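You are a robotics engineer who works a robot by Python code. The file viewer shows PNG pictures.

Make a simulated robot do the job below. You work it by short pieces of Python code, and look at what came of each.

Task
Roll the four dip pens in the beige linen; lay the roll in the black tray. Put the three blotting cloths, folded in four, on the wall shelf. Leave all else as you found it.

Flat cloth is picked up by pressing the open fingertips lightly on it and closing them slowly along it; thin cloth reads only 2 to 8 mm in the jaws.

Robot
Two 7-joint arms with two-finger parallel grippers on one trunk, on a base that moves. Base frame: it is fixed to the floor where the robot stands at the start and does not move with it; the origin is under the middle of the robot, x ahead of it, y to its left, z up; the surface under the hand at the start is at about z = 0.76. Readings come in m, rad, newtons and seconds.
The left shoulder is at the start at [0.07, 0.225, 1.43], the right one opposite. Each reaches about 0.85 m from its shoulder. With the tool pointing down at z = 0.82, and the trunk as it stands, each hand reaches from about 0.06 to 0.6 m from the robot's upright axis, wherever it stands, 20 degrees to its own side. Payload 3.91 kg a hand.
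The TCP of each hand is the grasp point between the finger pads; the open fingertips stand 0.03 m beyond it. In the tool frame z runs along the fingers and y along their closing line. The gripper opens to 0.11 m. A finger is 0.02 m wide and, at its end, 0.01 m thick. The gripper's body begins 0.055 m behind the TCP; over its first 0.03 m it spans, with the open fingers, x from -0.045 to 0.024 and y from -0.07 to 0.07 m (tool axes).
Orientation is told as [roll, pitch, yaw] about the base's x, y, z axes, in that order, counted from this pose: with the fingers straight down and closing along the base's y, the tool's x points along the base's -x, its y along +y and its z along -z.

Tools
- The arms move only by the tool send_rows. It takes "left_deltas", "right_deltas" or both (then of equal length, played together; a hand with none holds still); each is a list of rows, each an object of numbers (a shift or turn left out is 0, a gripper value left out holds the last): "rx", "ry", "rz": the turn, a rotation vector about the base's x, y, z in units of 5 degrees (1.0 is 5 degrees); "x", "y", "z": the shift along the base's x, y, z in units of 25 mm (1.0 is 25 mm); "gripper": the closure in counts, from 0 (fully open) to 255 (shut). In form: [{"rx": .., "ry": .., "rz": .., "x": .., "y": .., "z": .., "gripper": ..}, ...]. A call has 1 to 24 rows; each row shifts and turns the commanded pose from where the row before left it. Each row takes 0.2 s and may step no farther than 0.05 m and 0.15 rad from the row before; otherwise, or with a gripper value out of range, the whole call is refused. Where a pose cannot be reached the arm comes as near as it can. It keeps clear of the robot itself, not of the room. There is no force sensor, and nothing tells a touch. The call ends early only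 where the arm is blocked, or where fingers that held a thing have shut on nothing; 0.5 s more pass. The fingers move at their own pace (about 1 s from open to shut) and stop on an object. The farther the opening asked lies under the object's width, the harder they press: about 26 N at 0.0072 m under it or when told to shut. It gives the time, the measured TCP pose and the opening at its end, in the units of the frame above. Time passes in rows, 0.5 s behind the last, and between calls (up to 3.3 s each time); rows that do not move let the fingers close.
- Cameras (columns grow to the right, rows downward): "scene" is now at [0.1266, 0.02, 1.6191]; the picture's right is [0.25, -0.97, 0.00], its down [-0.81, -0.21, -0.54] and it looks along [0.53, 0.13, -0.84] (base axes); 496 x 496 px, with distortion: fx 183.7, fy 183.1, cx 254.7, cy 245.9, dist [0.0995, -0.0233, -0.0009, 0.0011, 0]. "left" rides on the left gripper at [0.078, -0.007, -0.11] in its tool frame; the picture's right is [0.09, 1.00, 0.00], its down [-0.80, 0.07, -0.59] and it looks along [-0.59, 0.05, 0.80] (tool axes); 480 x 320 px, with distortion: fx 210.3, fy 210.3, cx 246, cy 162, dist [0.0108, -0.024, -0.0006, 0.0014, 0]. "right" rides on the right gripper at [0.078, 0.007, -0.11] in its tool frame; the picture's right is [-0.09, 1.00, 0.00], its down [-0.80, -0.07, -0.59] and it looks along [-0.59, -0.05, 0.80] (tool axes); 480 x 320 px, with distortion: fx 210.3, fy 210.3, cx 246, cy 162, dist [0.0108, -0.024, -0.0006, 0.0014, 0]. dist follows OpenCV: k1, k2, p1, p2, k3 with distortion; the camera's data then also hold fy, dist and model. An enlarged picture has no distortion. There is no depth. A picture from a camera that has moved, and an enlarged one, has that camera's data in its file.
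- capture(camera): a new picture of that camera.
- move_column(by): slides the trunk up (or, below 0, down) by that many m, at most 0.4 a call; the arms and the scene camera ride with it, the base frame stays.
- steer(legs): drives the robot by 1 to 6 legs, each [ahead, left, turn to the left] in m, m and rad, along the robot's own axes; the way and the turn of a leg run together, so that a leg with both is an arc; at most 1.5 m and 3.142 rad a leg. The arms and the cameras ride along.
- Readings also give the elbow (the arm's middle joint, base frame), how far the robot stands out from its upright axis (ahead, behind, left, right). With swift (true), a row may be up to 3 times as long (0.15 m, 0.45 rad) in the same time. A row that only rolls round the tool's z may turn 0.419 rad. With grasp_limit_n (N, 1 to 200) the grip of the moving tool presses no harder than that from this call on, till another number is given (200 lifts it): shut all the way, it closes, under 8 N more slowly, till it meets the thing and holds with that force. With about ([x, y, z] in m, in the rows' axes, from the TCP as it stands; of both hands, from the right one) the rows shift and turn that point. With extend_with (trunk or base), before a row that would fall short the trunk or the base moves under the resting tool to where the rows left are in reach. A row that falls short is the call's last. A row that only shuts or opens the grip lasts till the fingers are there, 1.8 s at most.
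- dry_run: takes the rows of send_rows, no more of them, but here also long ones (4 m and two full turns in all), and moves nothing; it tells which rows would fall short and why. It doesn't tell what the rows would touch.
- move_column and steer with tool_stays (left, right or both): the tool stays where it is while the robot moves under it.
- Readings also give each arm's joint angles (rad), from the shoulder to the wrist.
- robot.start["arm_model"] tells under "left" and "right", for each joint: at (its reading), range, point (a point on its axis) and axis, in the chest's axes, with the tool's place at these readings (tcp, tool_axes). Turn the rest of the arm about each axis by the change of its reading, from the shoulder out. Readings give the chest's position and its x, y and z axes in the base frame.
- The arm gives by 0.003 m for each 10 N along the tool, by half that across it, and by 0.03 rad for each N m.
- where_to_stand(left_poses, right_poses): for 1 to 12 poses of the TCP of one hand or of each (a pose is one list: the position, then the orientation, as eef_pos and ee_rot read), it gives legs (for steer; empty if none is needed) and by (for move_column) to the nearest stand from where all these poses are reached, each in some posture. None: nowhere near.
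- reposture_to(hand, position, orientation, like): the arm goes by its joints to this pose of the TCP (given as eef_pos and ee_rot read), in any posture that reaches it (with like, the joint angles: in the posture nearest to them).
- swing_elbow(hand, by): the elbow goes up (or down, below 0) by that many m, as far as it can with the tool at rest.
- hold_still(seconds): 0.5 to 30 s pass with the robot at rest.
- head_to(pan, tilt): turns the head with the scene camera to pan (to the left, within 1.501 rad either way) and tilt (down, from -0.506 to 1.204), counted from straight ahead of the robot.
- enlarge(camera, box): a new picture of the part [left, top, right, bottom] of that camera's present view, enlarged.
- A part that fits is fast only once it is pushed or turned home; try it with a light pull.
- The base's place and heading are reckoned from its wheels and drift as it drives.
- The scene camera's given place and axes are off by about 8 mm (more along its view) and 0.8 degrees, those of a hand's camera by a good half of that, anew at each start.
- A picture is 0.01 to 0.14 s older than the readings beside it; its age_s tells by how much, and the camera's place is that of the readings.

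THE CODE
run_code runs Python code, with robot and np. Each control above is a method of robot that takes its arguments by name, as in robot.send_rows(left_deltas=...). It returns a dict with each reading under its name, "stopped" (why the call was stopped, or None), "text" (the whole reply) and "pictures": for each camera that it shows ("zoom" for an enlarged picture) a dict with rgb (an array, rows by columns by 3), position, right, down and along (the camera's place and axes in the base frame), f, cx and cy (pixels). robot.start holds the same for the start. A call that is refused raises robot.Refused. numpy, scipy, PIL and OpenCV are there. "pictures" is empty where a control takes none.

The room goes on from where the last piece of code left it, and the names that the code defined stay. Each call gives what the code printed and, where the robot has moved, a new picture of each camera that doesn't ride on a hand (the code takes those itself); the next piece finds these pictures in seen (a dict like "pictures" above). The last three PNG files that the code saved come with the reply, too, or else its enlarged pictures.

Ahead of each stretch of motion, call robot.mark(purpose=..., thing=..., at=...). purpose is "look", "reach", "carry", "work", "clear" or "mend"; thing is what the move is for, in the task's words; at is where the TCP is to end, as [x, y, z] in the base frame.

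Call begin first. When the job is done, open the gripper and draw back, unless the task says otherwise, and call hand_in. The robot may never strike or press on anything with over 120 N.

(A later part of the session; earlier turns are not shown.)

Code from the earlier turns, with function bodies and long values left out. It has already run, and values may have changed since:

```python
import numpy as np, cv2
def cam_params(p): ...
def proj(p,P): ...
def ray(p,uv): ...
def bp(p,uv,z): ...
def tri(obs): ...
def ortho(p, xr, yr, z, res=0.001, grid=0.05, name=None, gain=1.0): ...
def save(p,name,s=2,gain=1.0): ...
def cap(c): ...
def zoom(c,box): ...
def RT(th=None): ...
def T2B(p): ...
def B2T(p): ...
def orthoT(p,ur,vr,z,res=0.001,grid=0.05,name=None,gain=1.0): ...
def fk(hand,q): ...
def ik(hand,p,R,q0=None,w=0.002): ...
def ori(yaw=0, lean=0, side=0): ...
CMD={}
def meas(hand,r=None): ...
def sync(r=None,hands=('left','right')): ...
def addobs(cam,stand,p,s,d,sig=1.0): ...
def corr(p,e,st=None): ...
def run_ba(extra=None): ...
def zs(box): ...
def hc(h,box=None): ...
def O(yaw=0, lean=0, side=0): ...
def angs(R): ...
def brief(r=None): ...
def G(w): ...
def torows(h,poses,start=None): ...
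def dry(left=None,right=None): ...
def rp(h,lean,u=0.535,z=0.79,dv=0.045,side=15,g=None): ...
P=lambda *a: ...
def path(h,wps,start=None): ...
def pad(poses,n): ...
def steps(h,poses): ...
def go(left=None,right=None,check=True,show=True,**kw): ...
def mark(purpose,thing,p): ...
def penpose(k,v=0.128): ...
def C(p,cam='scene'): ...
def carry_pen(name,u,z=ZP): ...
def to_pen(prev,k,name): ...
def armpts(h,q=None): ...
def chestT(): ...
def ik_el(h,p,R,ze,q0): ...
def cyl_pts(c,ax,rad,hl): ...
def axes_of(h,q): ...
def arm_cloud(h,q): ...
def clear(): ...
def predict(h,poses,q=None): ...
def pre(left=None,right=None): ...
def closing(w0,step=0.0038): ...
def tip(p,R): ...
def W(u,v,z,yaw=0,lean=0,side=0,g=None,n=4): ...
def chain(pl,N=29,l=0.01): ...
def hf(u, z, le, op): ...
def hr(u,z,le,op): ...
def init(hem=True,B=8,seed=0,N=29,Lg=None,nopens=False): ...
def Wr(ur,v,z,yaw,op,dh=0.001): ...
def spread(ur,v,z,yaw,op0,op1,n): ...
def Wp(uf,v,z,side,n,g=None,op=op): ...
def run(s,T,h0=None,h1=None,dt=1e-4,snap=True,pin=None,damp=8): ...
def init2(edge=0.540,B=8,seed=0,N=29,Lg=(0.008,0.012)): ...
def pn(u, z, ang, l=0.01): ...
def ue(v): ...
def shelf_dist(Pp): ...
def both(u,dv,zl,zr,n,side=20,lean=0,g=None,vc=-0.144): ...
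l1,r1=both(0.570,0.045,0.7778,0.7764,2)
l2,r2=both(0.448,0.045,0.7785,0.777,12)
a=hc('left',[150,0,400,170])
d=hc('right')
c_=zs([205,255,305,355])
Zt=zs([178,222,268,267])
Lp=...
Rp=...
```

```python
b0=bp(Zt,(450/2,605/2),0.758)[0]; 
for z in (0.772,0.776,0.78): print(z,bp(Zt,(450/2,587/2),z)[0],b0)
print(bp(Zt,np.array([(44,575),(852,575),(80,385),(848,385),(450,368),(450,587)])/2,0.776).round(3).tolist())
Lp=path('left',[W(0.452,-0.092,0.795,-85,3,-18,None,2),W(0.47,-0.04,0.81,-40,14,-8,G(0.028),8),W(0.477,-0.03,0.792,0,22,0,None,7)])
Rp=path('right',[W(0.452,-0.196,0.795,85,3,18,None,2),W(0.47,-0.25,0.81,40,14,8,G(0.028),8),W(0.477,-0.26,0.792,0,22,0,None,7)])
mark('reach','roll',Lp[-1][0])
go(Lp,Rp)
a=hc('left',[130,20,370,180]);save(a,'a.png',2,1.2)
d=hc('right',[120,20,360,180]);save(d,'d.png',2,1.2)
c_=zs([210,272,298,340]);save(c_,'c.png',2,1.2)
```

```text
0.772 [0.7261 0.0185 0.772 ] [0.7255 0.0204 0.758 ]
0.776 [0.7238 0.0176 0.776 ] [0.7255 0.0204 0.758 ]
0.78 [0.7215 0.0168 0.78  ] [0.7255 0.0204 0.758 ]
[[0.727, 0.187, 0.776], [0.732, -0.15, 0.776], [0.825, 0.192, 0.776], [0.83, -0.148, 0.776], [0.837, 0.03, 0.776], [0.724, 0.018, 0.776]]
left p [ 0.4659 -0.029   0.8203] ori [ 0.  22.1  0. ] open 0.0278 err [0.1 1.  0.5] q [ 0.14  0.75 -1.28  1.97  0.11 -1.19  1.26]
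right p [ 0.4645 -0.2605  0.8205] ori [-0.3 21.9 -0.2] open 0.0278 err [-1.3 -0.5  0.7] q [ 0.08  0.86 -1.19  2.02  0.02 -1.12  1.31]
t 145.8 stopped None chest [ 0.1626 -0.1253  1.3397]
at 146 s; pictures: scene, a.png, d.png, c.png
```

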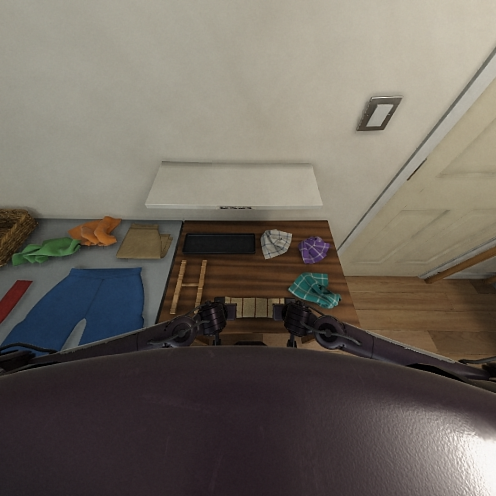

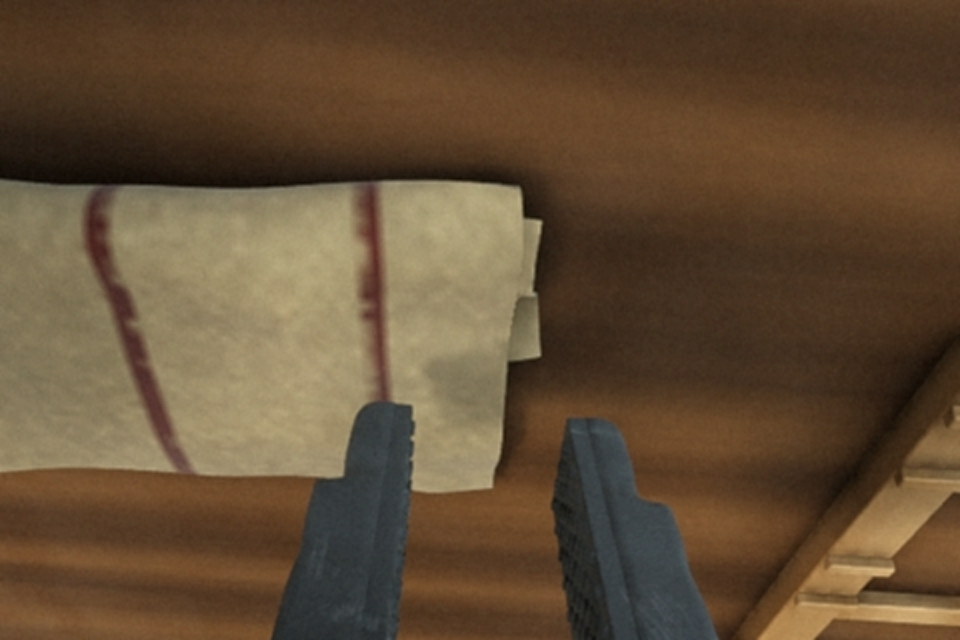

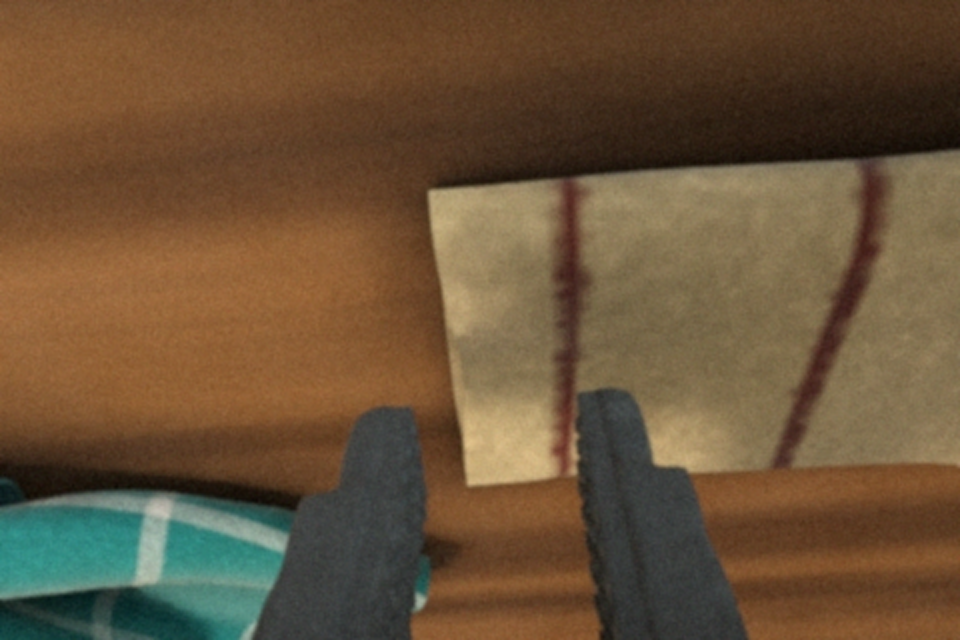

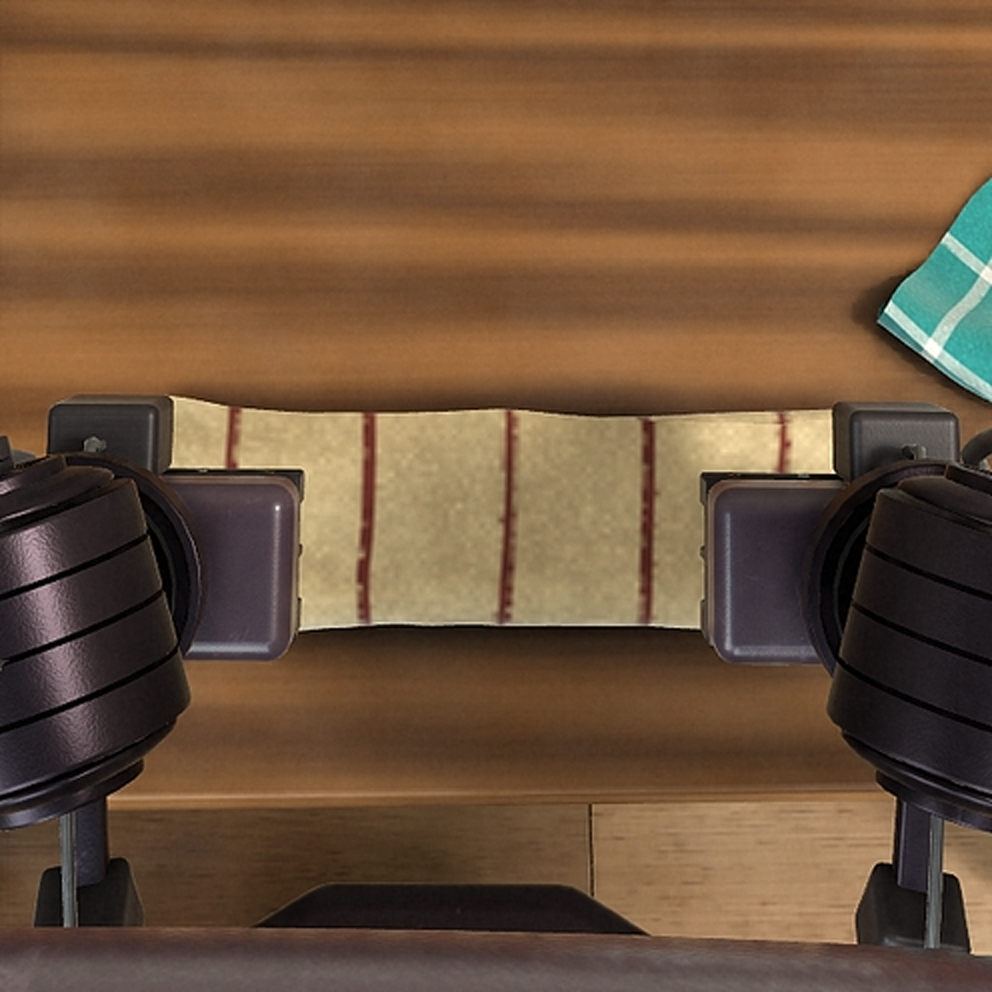

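```python
print(tri([(a,(383/2,400/2)),(c_,(234/2,430/2))]), tri([(a,(190/2,472/2)),(c_,(371/2,413/2))]), tri([(d,(565/2,476/2)),(c_,(783/2,412/2))]),tri([(d,(783/2,466/2)),(c_,(649/2,416/2))]))
for z in (0.765,0.773):
    print(z,'L',bp(a,np.array([(522,187),(510,350),(493,488),(541,356),(368,185),(378,330)])/2,z).round(3).tolist())
    print(z,'R',bp(d,np.array([(429,190),(448,330),(467,486),(570,180),(568,330)])/2,z).round(3).tolist())
```

```text
(array([ 0.515 , -0.0505,  0.7465]), [0.0024328414424637096, 0.002432841442463665]) (array([ 0.5156, -0.0981,  0.7719]), [0.001457376918309856, 0.0014573769183098642]) (array([ 0.518 , -0.2479,  0.7676]), [0.00013798254839211214, 0.00013798254839208576]) (array([ 0.5143, -0.1985,  0.7727]), [0.000557460906619347, 0.0005574609066193053])
0.765 L [[0.438, -0.027, 0.765], [0.475, -0.025, 0.765], [0.523, -0.023, 0.765], [0.476, -0.018, 0.765], [0.441, -0.053, 0.765], [0.473, -0.052, 0.765]]
0.765 R [[0.442, -0.268, 0.765], [0.472, -0.269, 0.765], [0.522, -0.272, 0.765], [0.443, -0.245, 0.765], [0.475, -0.246, 0.765]]
0.773 L [[0.433, -0.028, 0.773], [0.468, -0.026, 0.773], [0.513, -0.024, 0.773], [0.469, -0.019, 0.773], [0.435, -0.052, 0.773], [0.465, -0.051, 0.773]]
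0.773 R [[0.437, -0.267, 0.773], [0.465, -0.268, 0.773], [0.512, -0.271, 0.773], [0.437, -0.245, 0.773], [0.467, -0.246, 0.773]]
at 146 s; pictures: none, as the robot has not moved
```

```python
go(path('left',[W(0.481,-0.0325,0.7632,0,22,0,G(0.026),6)]),path('right',[W(0.482,-0.256,0.7622,0,22,0,G(0.024),6)]))
a=hc('left',[130,20,370,180]);save(a,'a.png',2,1.2)
d=hc('right',[120,20,360,180]);save(d,'d.png',2,1.2)
```

```text
left p [ 0.4694 -0.0319  0.7938] ori [ 0.1 22.1  0. ] open 0.0247 err [-0.3  0.6  2.8] q [ 0.16  0.7  -1.3   1.87  0.13 -1.13  1.25]
right p [ 0.4697 -0.2557  0.7928] ori [-0.4 22.  -0. ] open 0.0244 err [-1.   0.3  2.8] q [ 0.12  0.8  -1.24  1.9   0.05 -1.06  1.3 ]
t 147.3 stopped None chest [ 0.1616 -0.1254  1.3413]
at 147 s; pictures: scene, a.png, d.png
```

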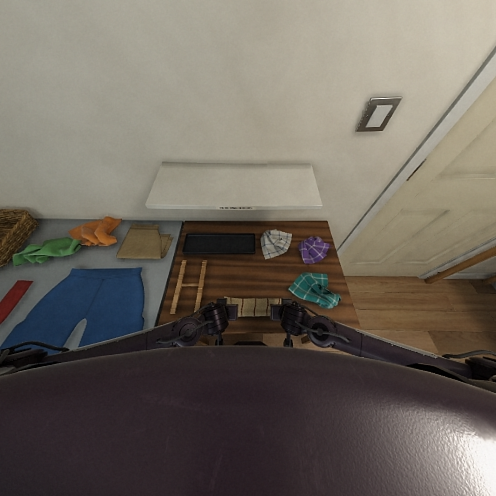

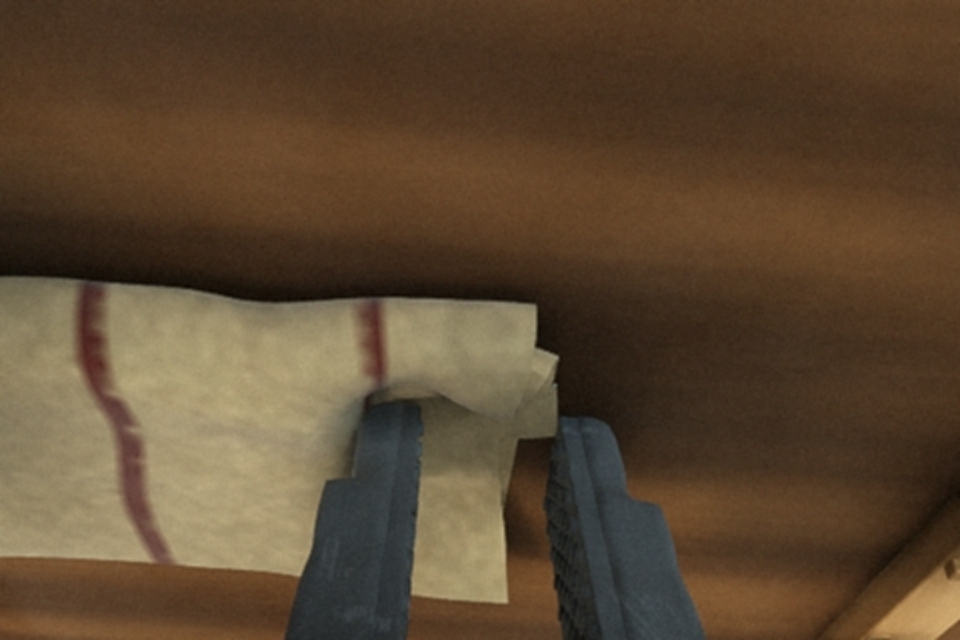

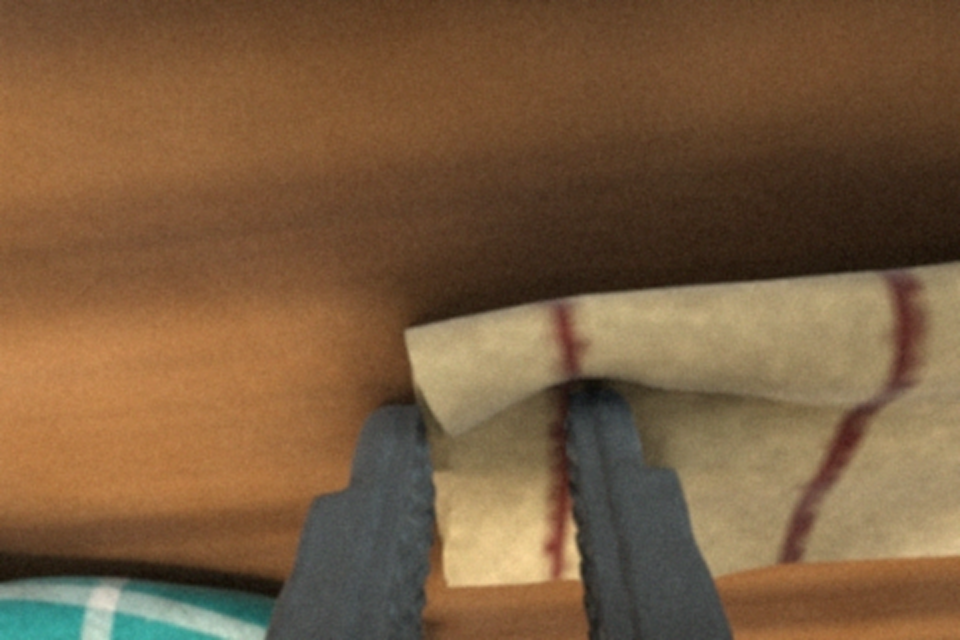

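```python
def pinch_rows(h,w0,shift,step=0.0045,dz=0.0):
    # close from w0; the hand moves by `shift` (vector) in step with the fingers, one row late
    p,R,_=CMD[h]; gs=closing(w0,step); ws=[w0]+[0.11*(1-g/255) for g in gs]
    out=[]
    seq=gs+[None,None]
    for i,g in enumerate(seq):
        w=ws[min(i,len(ws)-1)] if i<len(gs) else (0.006 if i==len(gs) else 0.002)
        f=(w0-w)/(w0-0.002); out.append((p+np.array(shift)*f+[0,0,dz],R,g))
    return out
Lp=pinch_rows('left',0.0247,[0,-0.009,0]); Rp=pinch_rows('right',0.0244,[0,0.009,0])
mark('reach','roll',Lp[-1][0])
go(Lp,Rp)
a=hc('left',[130,20,370,180]);save(a,'a.png',2,1.2)
d=hc('right',[120,20,360,180]);save(d,'d.png',2,1.2)
```

```text
left p [ 0.4707 -0.0402  0.7937] ori [ 0.2 22.3 -0.1] open 0.0 err [0.9 1.3 2.7] q [ 0.17  0.68 -1.32  1.85  0.15 -1.14  1.24]
right p [ 0.4705 -0.2474  0.7929] ori [-0.2 22.3 -0.2] open 0.0018 err [-0.2 -0.4  2.9] q [ 0.13  0.78 -1.27  1.89  0.08 -1.08  1.28]
t 149.2 stopped None chest [ 0.1618 -0.1253  1.3412]
at 149 s; pictures: scene, a.png, d.png
```

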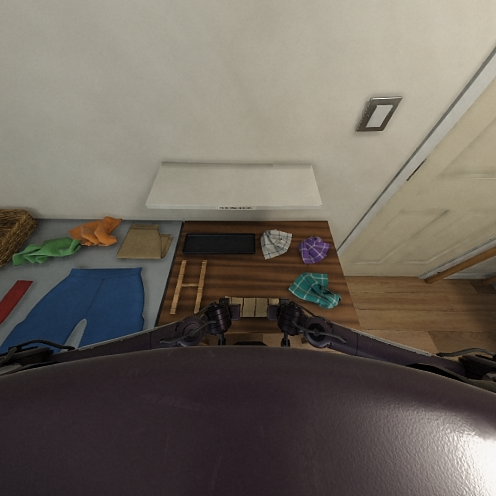

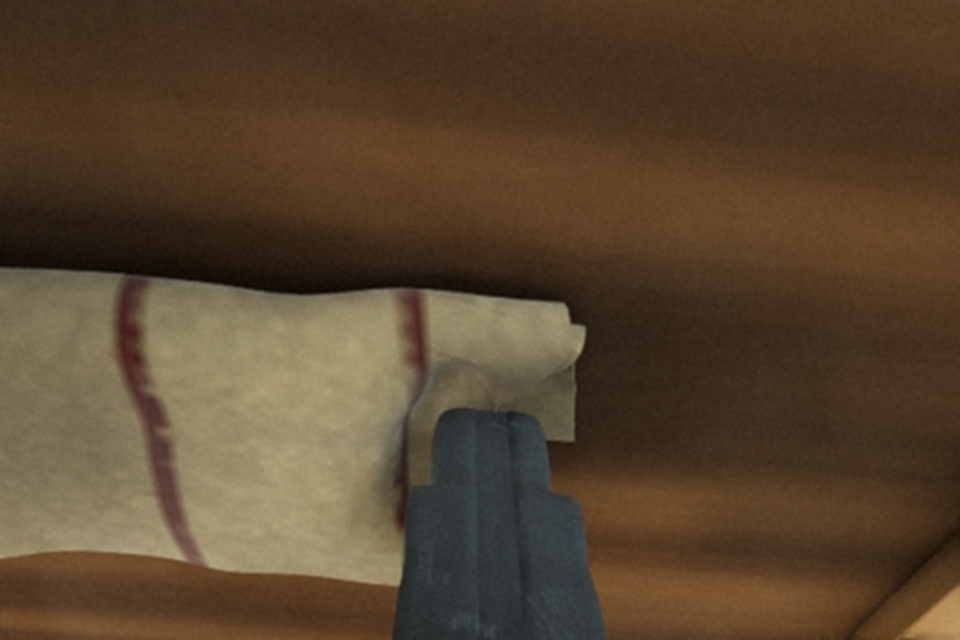

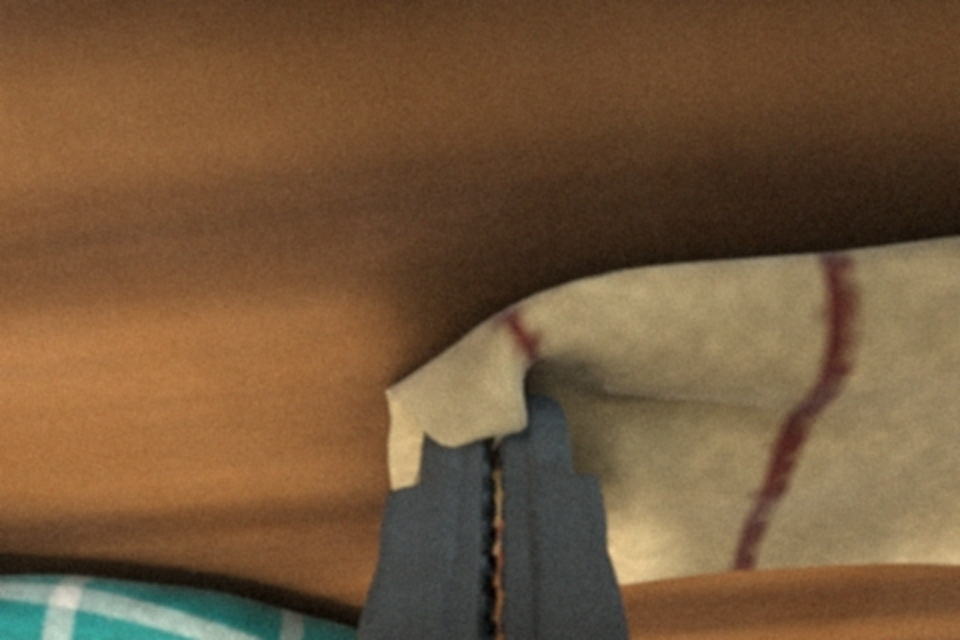

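```python
print(bp(a,np.array([(565,305),(575,440),(585,327),(412,300),(405,450)])/2,0.764).round(3).tolist())
mark('mend','roll',W(0.468,-0.034,0.762,0,3,3)[0])
go(path('left',[W(0.476,-0.038,0.779,0,14,0,[None,None,G(0.024)],3),W(0.468,-0.034,0.779,0,3,-3,None,3)]))
a=hc('left',[130,20,370,180]);save(a,'a.png',2,1.2)
c_=zs([210,272,298,340]);save(c_,'c.png',2,1.2)
```

```text
[[0.445, -0.032, 0.764], [0.477, -0.024, 0.764], [0.449, -0.028, 0.764], [0.447, -0.055, 0.764], [0.484, -0.056, 0.764]]
left p [ 0.4665 -0.0319  0.8095] ori [-0.4  3.  -3.1] open 0.0239 err [0.1 0.5 0.6] q [-0.27  0.25 -0.39  1.83 -0.74 -1.36  1.18]
right p [ 0.4707 -0.2474  0.7929] ori [-0.2 22.3 -0.2] open 0.0018 err [-0.  -0.4  2.9] q [ 0.13  0.78 -1.27  1.9   0.08 -1.09  1.29]
t 151.1 stopped None chest [ 0.1622 -0.1259  1.3404]
at 151 s; pictures: scene, a.png, c.png
```

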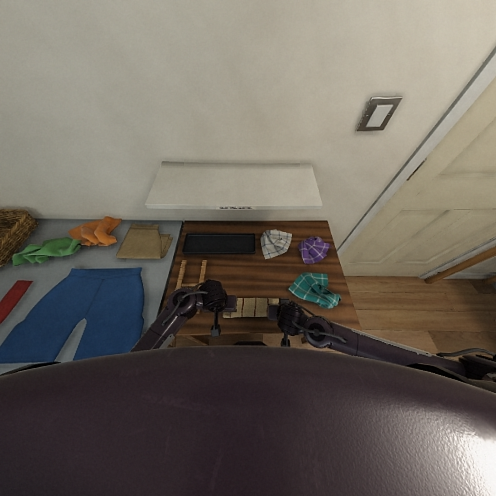

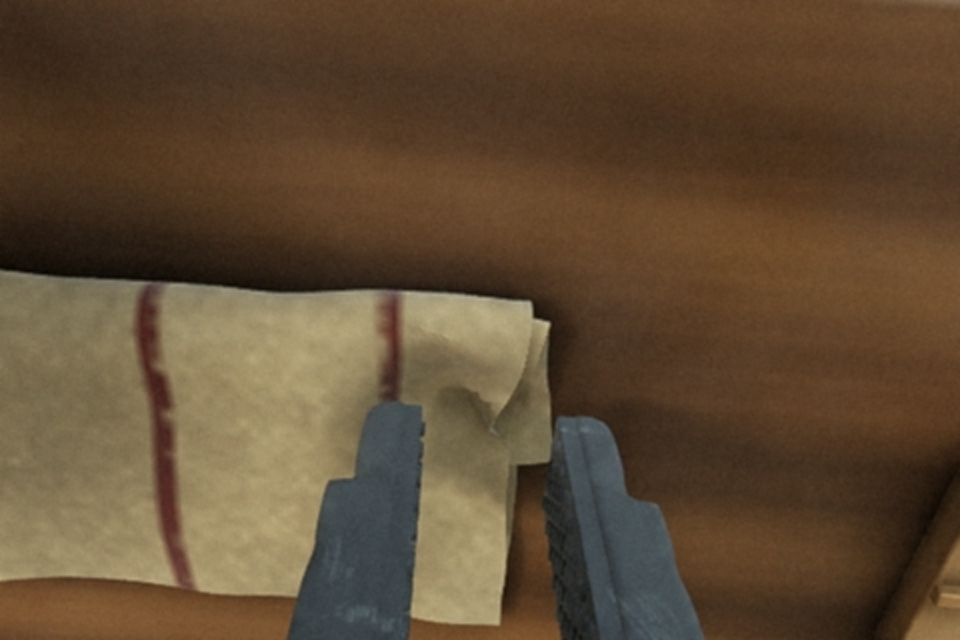

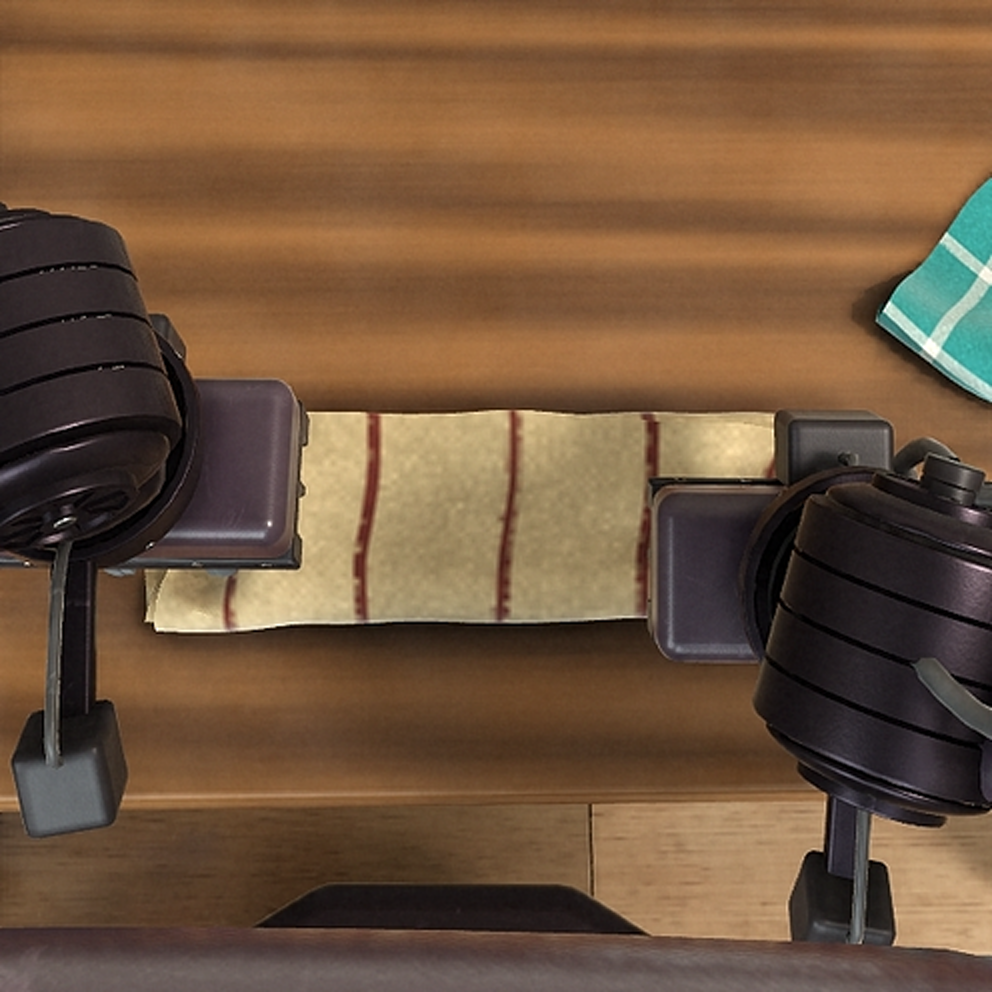

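```python
print(bp(a,np.array([(531,302),(548,322),(550,463),(495,430),(508,470),(390,340)])/2,0.764).round(3).tolist())
go(path('left',[W(0.466,-0.0392,0.7598,0,2,-3,None,5)]))
a=hc('left',[130,20,370,180]);save(a,'a.png',2,1.2)
Lp=pinch_rows('left',0.0239,[0,-0.008,0],step=0.004)
go(Lp)
b=hc('left',[130,20,370,180]);save(b,'b.png',2,1.2)
```

```text
[[0.443, -0.028, 0.764], [0.447, -0.024, 0.764], [0.478, -0.02, 0.764], [0.471, -0.032, 0.764], [0.48, -0.028, 0.764], [0.453, -0.054, 0.764]]
left p [ 0.4653 -0.0368  0.792 ] ori [-0.2  2.1 -2.8] open 0.0239 err [0.4 0.9 2.3] q [-0.23  0.26 -0.45  1.76 -0.7  -1.33  1.19]
right p [ 0.4706 -0.2475  0.7929] ori [-0.3 22.3 -0.2] open 0.0018 err [-0.2 -0.5  2.9] q [ 0.13  0.78 -1.27  1.89  0.08 -1.09  1.29]
t 152.7 stopped None chest [ 0.1617 -0.1255  1.3405]
left p [ 0.4654 -0.0449  0.7923] ori [-0.2  1.9 -2.9] open 0.0021 err [0.4 0.8 2.6] q [-0.22  0.26 -0.47  1.76 -0.68 -1.34  1.19]
right p [ 0.4706 -0.2474  0.7929] ori [-0.3 22.3 -0.2] open 0.0018 err [-0.1 -0.4  2.9] q [ 0.13  0.78 -1.27  1.9   0.08 -1.09  1.29]
t 154.8 stopped None chest [ 0.1618 -0.1257  1.3404]
at 155 s; pictures: scene, a.png, b.png
```

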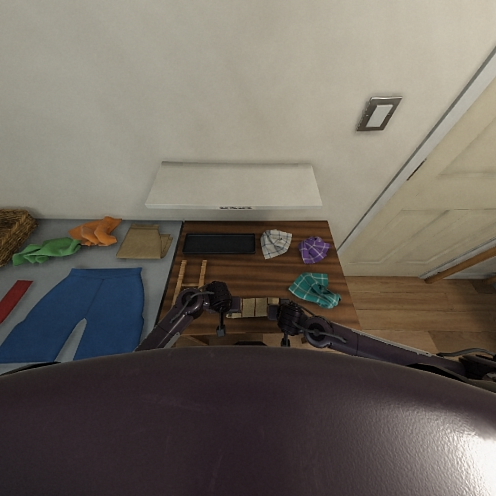

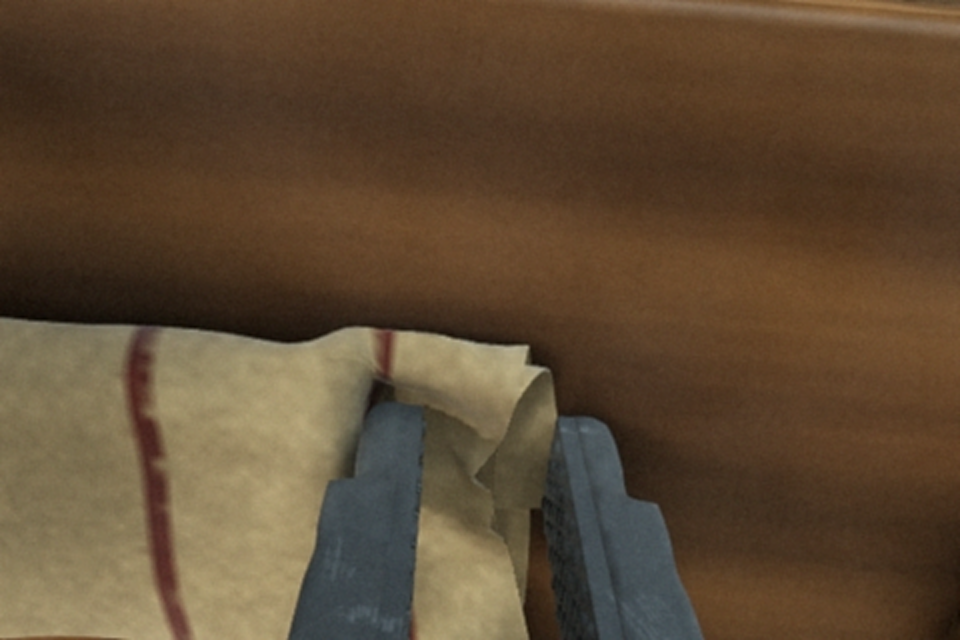

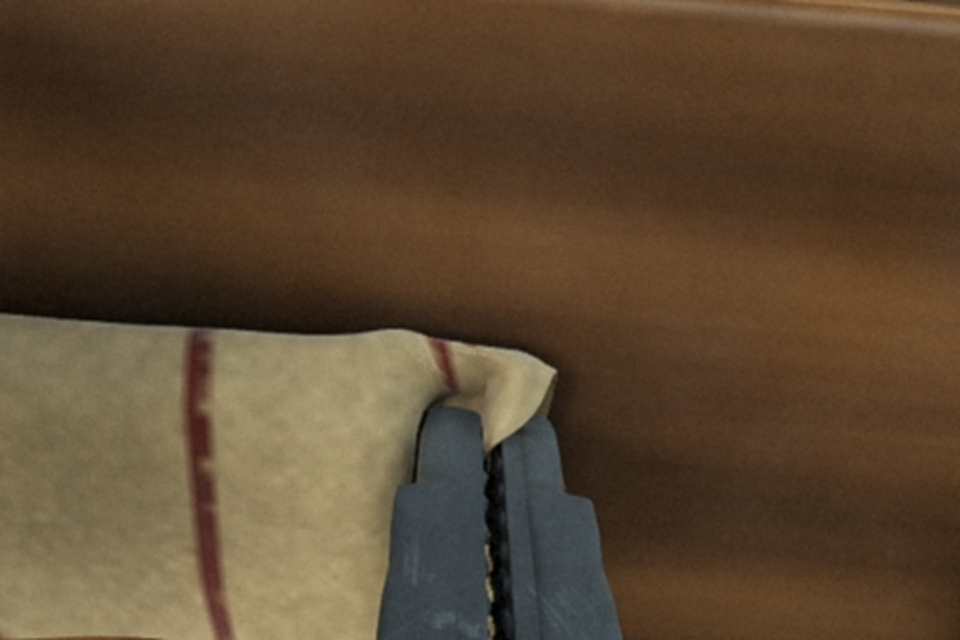

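```python
mark('carry','roll',P(0.76,0.02,0.79))
pl=CMD['left'][0];pr_=CMD['right'][0]
go(path('left',[(pl+[0.003,0.002,0.034],None,None,8)]),path('right',[(pr_+[0.003,-0.001,0.034],None,None,8)]))
a=hc('left',[0,20,330,240]);save(a,'a.png',2,1.2)
d=hc('right',[160,20,480,240]);save(d,'d.png',2,1.2)
c_=zs([210,272,298,340]);save(c_,'c.png',2,1.2)
```

```text
left p [ 0.4688 -0.0433  0.8245] ori [-0.2  1.9 -2.9] open 0.0021 err [0.9 0.3 0.8] q [-0.28  0.16 -0.36  1.85 -0.76 -1.45  1.15]
right p [ 0.4731 -0.2483  0.8251] ori [-0.2 22.1 -0.2] open 0.0018 err [-0.7 -0.3  1.1] q [ 0.1   0.81 -1.18  2.    0.   -1.15  1.31]
t 157.0 stopped None chest [ 0.1626 -0.1259  1.3404]
at 157 s; pictures: scene, a.png, d.png, c.png
```

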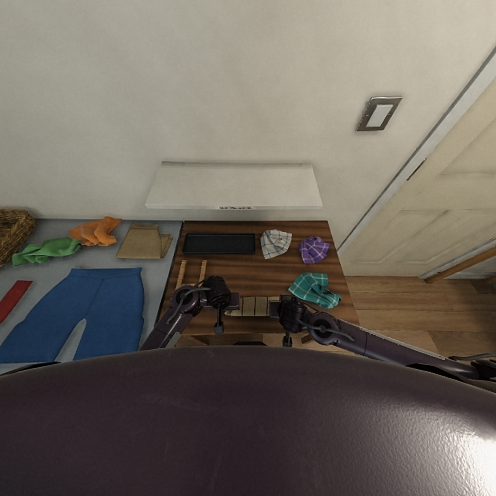

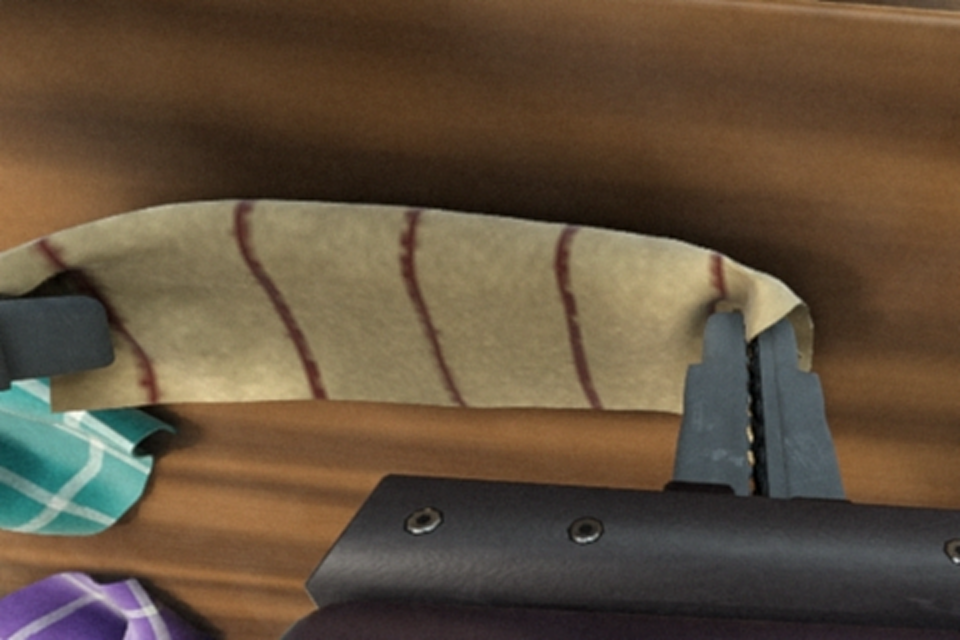

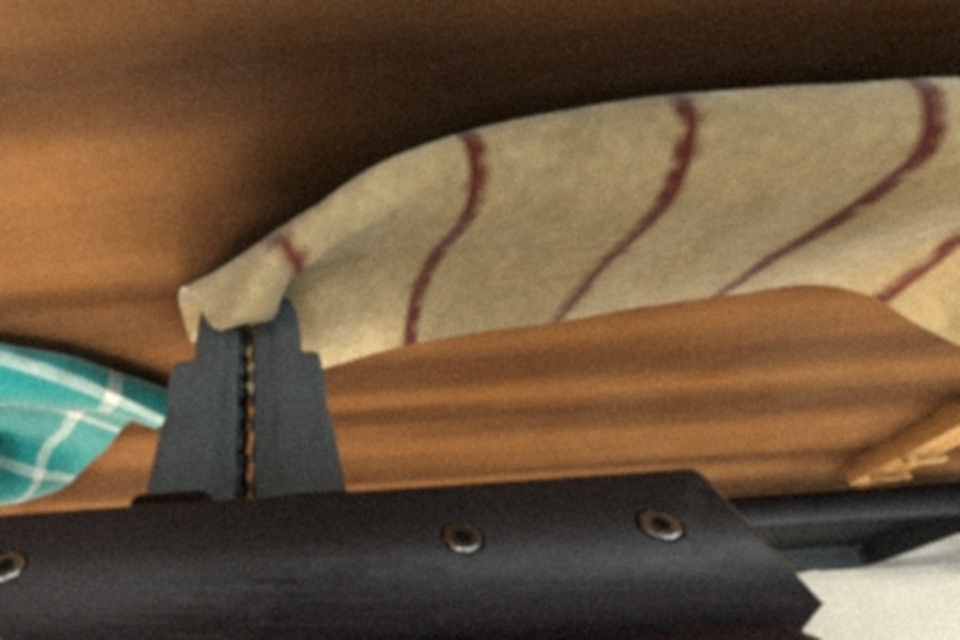

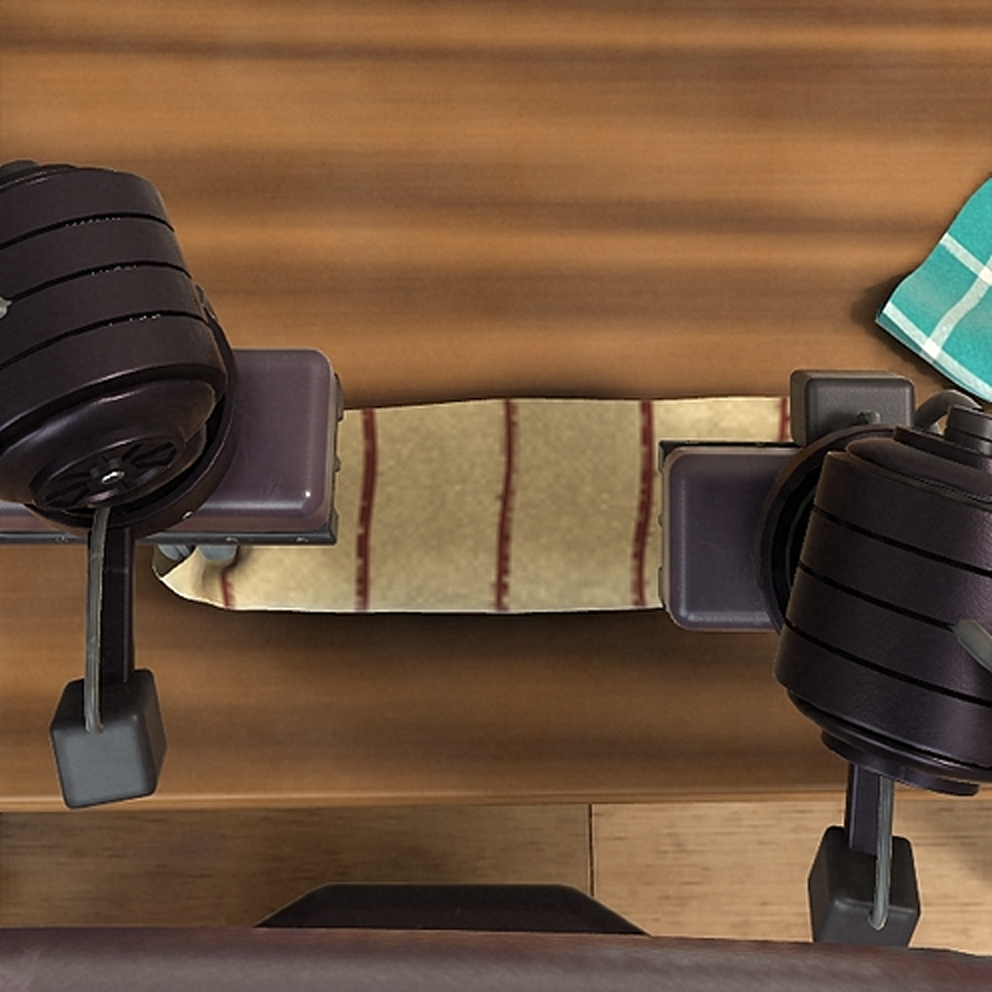

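```python
print(tri([(a,(462/2,405/2)),(c_,(511/2,399/2))]),tri([(a,(413/2,210/2)),(c_,(502/2,609/2))]))
def tipof(h): return CMD[h][0]+0.03*CMD[h][1][:,2]
tl,tr=tipof('left'),tipof('right'); print(tl,tr)
way=[(0.04,0.012,0.815,0.15,4),(0.15,0.09,0.82,0.6,6),(0.255,0.155,0.815,1,6),(0.298,0.167,0.803,1,5)]
Lp=path('left',[W(tl[0]+du-0.002*f,tl[1]+dv,z,0,2+32*f,-3,None,n) for du,dv,z,f,n in way])
Rp=path('right',[W(tr[0]+du+0.002*f,tr[1]+dv,z+0.003,0,22+16*f,0,None,n) for du,dv,z,f,n in way])
pre(Lp,Rp)
```

```text
(array([ 0.5217, -0.1497,  0.77  ]), [0.0005563822863815261, 0.0005563822863814323]) (array([ 0.4487, -0.1471,  0.7709]), [0.00015605978221158395, 0.0001560597822113735])
[ 0.469  -0.0452  0.7938] [ 0.485  -0.248   0.7962]
left min shelf 0.048 maxerr 0.0 qend [ 0.23  0.46 -0.4   1.32 -0.4  -0.72  0.83] min j6 -1.45
right min shelf 0.052 maxerr 0.0 qend [ 0.67 -0.01 -1.2   0.88 -0.01 -0.89  1.21] min j6 -1.2
every row is in reach
at 157 s; pictures: scene
```

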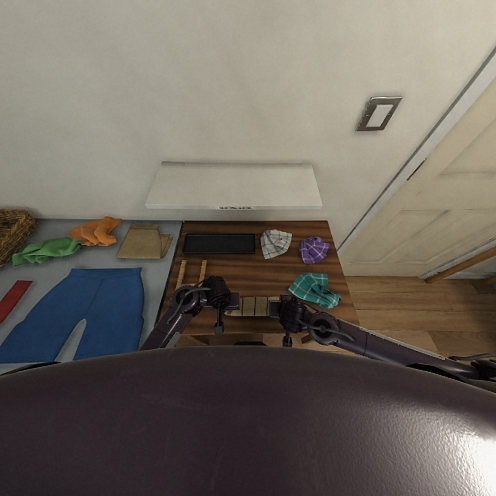

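```python
def leg(way):
    return (path('left',[W(tl[0]+du-0.002*f,tl[1]+dv+0.002,z,0,2+32*f,-3,None,n) for du,dv,z,f,n in way]),
            path('right',[W(tr[0]+du+0.002*f,tr[1]+dv-0.001,z+0.002,0,22+16*f,0,None,n) for du,dv,z,f,n in way]))
Lp,Rp=leg([(0.02,0.008,0.822,0.1,4),(0.17,0.12,0.835,0.75,9)])
pre(Lp,Rp); go(Lp,Rp)
a=hc('left',[0,20,330,240]);save(a,'a.png',2,1.2)
d=hc('right',[160,20,480,240]);save(d,'d.png',2,1.2)
c_=zs([175,222,275,310]);save(c_,'c.png',2,1.2)
```

```text
left min shelf 0.117 maxerr 0.0 qend [-0.11  0.48 -0.27  1.81 -0.57 -1.02  1.  ] min j6 -1.48
right min shelf 0.13 maxerr 0.0 qend [ 0.47  0.36 -1.23  1.59  0.01 -1.2   1.25] min j6 -1.23
every row is in reach
left p [0.6246 0.0792 0.8617] ori [ 0.  25.9 -3. ] open 0.0021 err [ 0.3  0.8 -0.2] q [-0.1   0.5  -0.28  1.81 -0.58 -1.02  1.03]
right p [ 0.6391 -0.1295  0.862 ] ori [-0.2 33.9 -0.3] open 0.0018 err [-0.6 -0.5  0.1] q [ 0.47  0.38 -1.24  1.6   0.   -1.21  1.27]
t 160.8 stopped None chest [ 0.1641 -0.1243  1.3402]
at 161 s; pictures: scene, a.png, d.png, c.png
```

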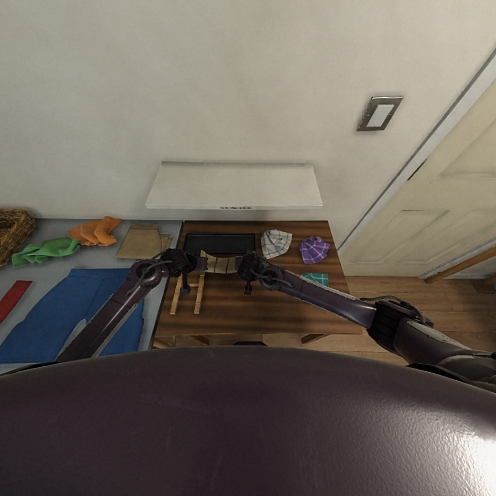

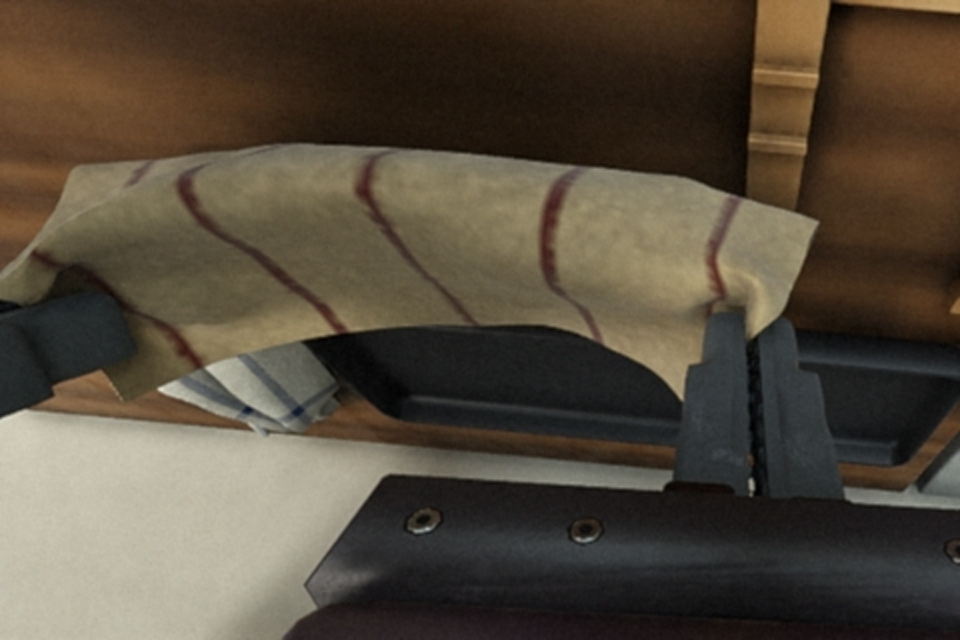

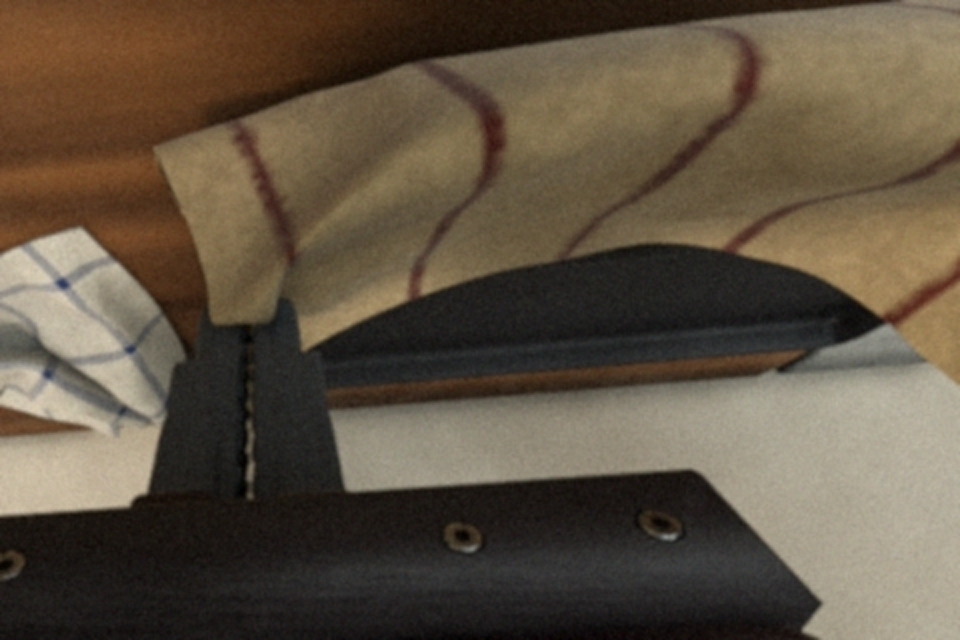

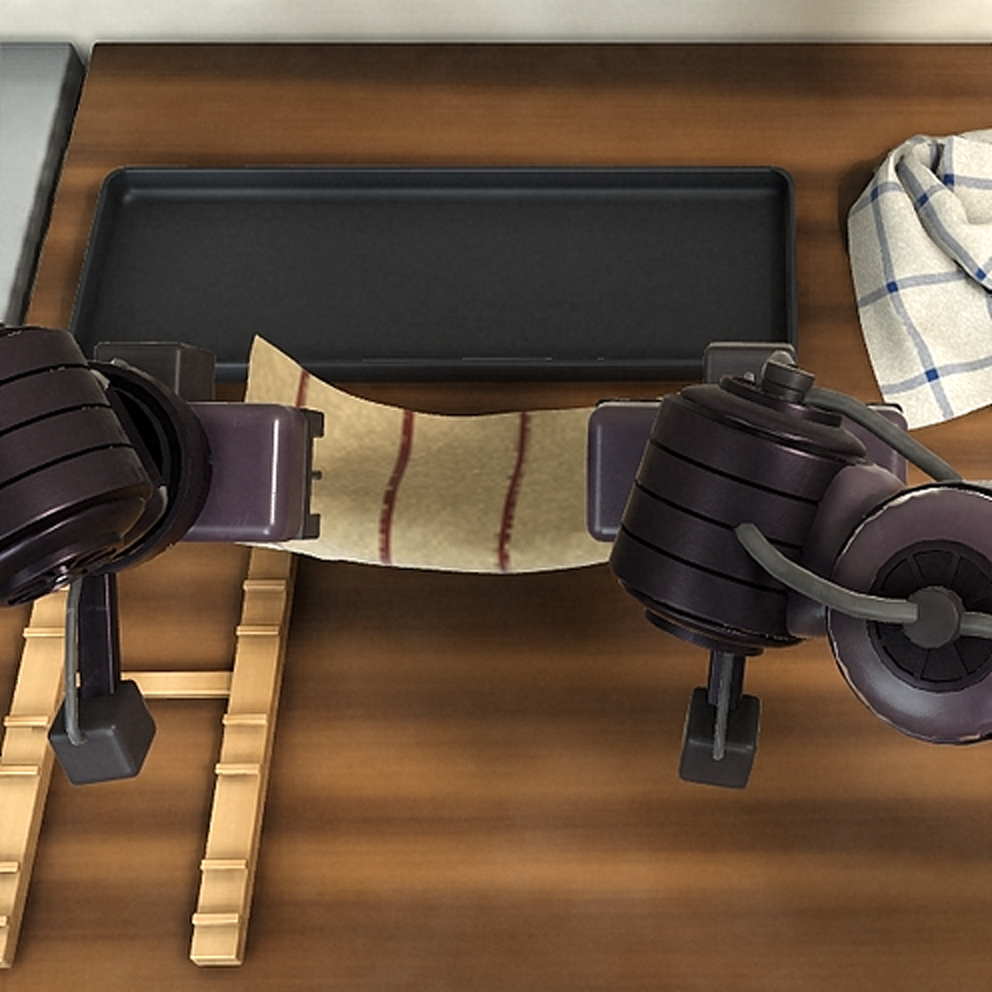

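```python
print('mid',tri([(a,(385/2,151/2)),(d,(715/2,29/2))]),tri([(a,(365/2,185/2)),(c_,(503/2,570/2))]))
print('B edge mid',tri([(a,(474/2,323/2)),(c_,(525/2,412/2))]))
print('stripe4',tri([(a,(205/2,166/2)),(d,(422/2,63/2))]))
print('right end',tri([(a,(72/2,168/2)),(d,(155/2,148/2))]), 'stripe5',tri([(a,(152/2,162/2)),(d,(238/2,120/2))]))
a2=hc('left',[140,30,320,160]);save(a2,'a.png',2,1.4)
d2=hc('right',[165,20,345,150]);save(d2,'d.png',2,1.5)
R_=hc('right');save(R_,'c.png',2,1.3)
```

```text
mid (array([ 0.6136, -0.0279,  0.7985]), [0.00036196222687393263, 0.00036196222687361756]) (array([ 0.6082, -0.0267,  0.814 ]), [0.003463736520729654, 0.003463736520729555])
B edge mid (array([ 0.6861, -0.0289,  0.8021]), [0.001035310625789485, 0.0010353106257893292])
stripe4 (array([ 0.6213, -0.0859,  0.7969]), [0.004544764702894404, 0.004544764702894425])
right end (array([ 0.6434, -0.1522,  0.7859]), [0.0008215621463070858, 0.0008215621463070858]) stripe5 (array([ 0.6431, -0.129 ,  0.7793]), [0.0009941828047788962, 0.0009941828047790354])
at 161 s; pictures: a.png, d.png, c.png
```

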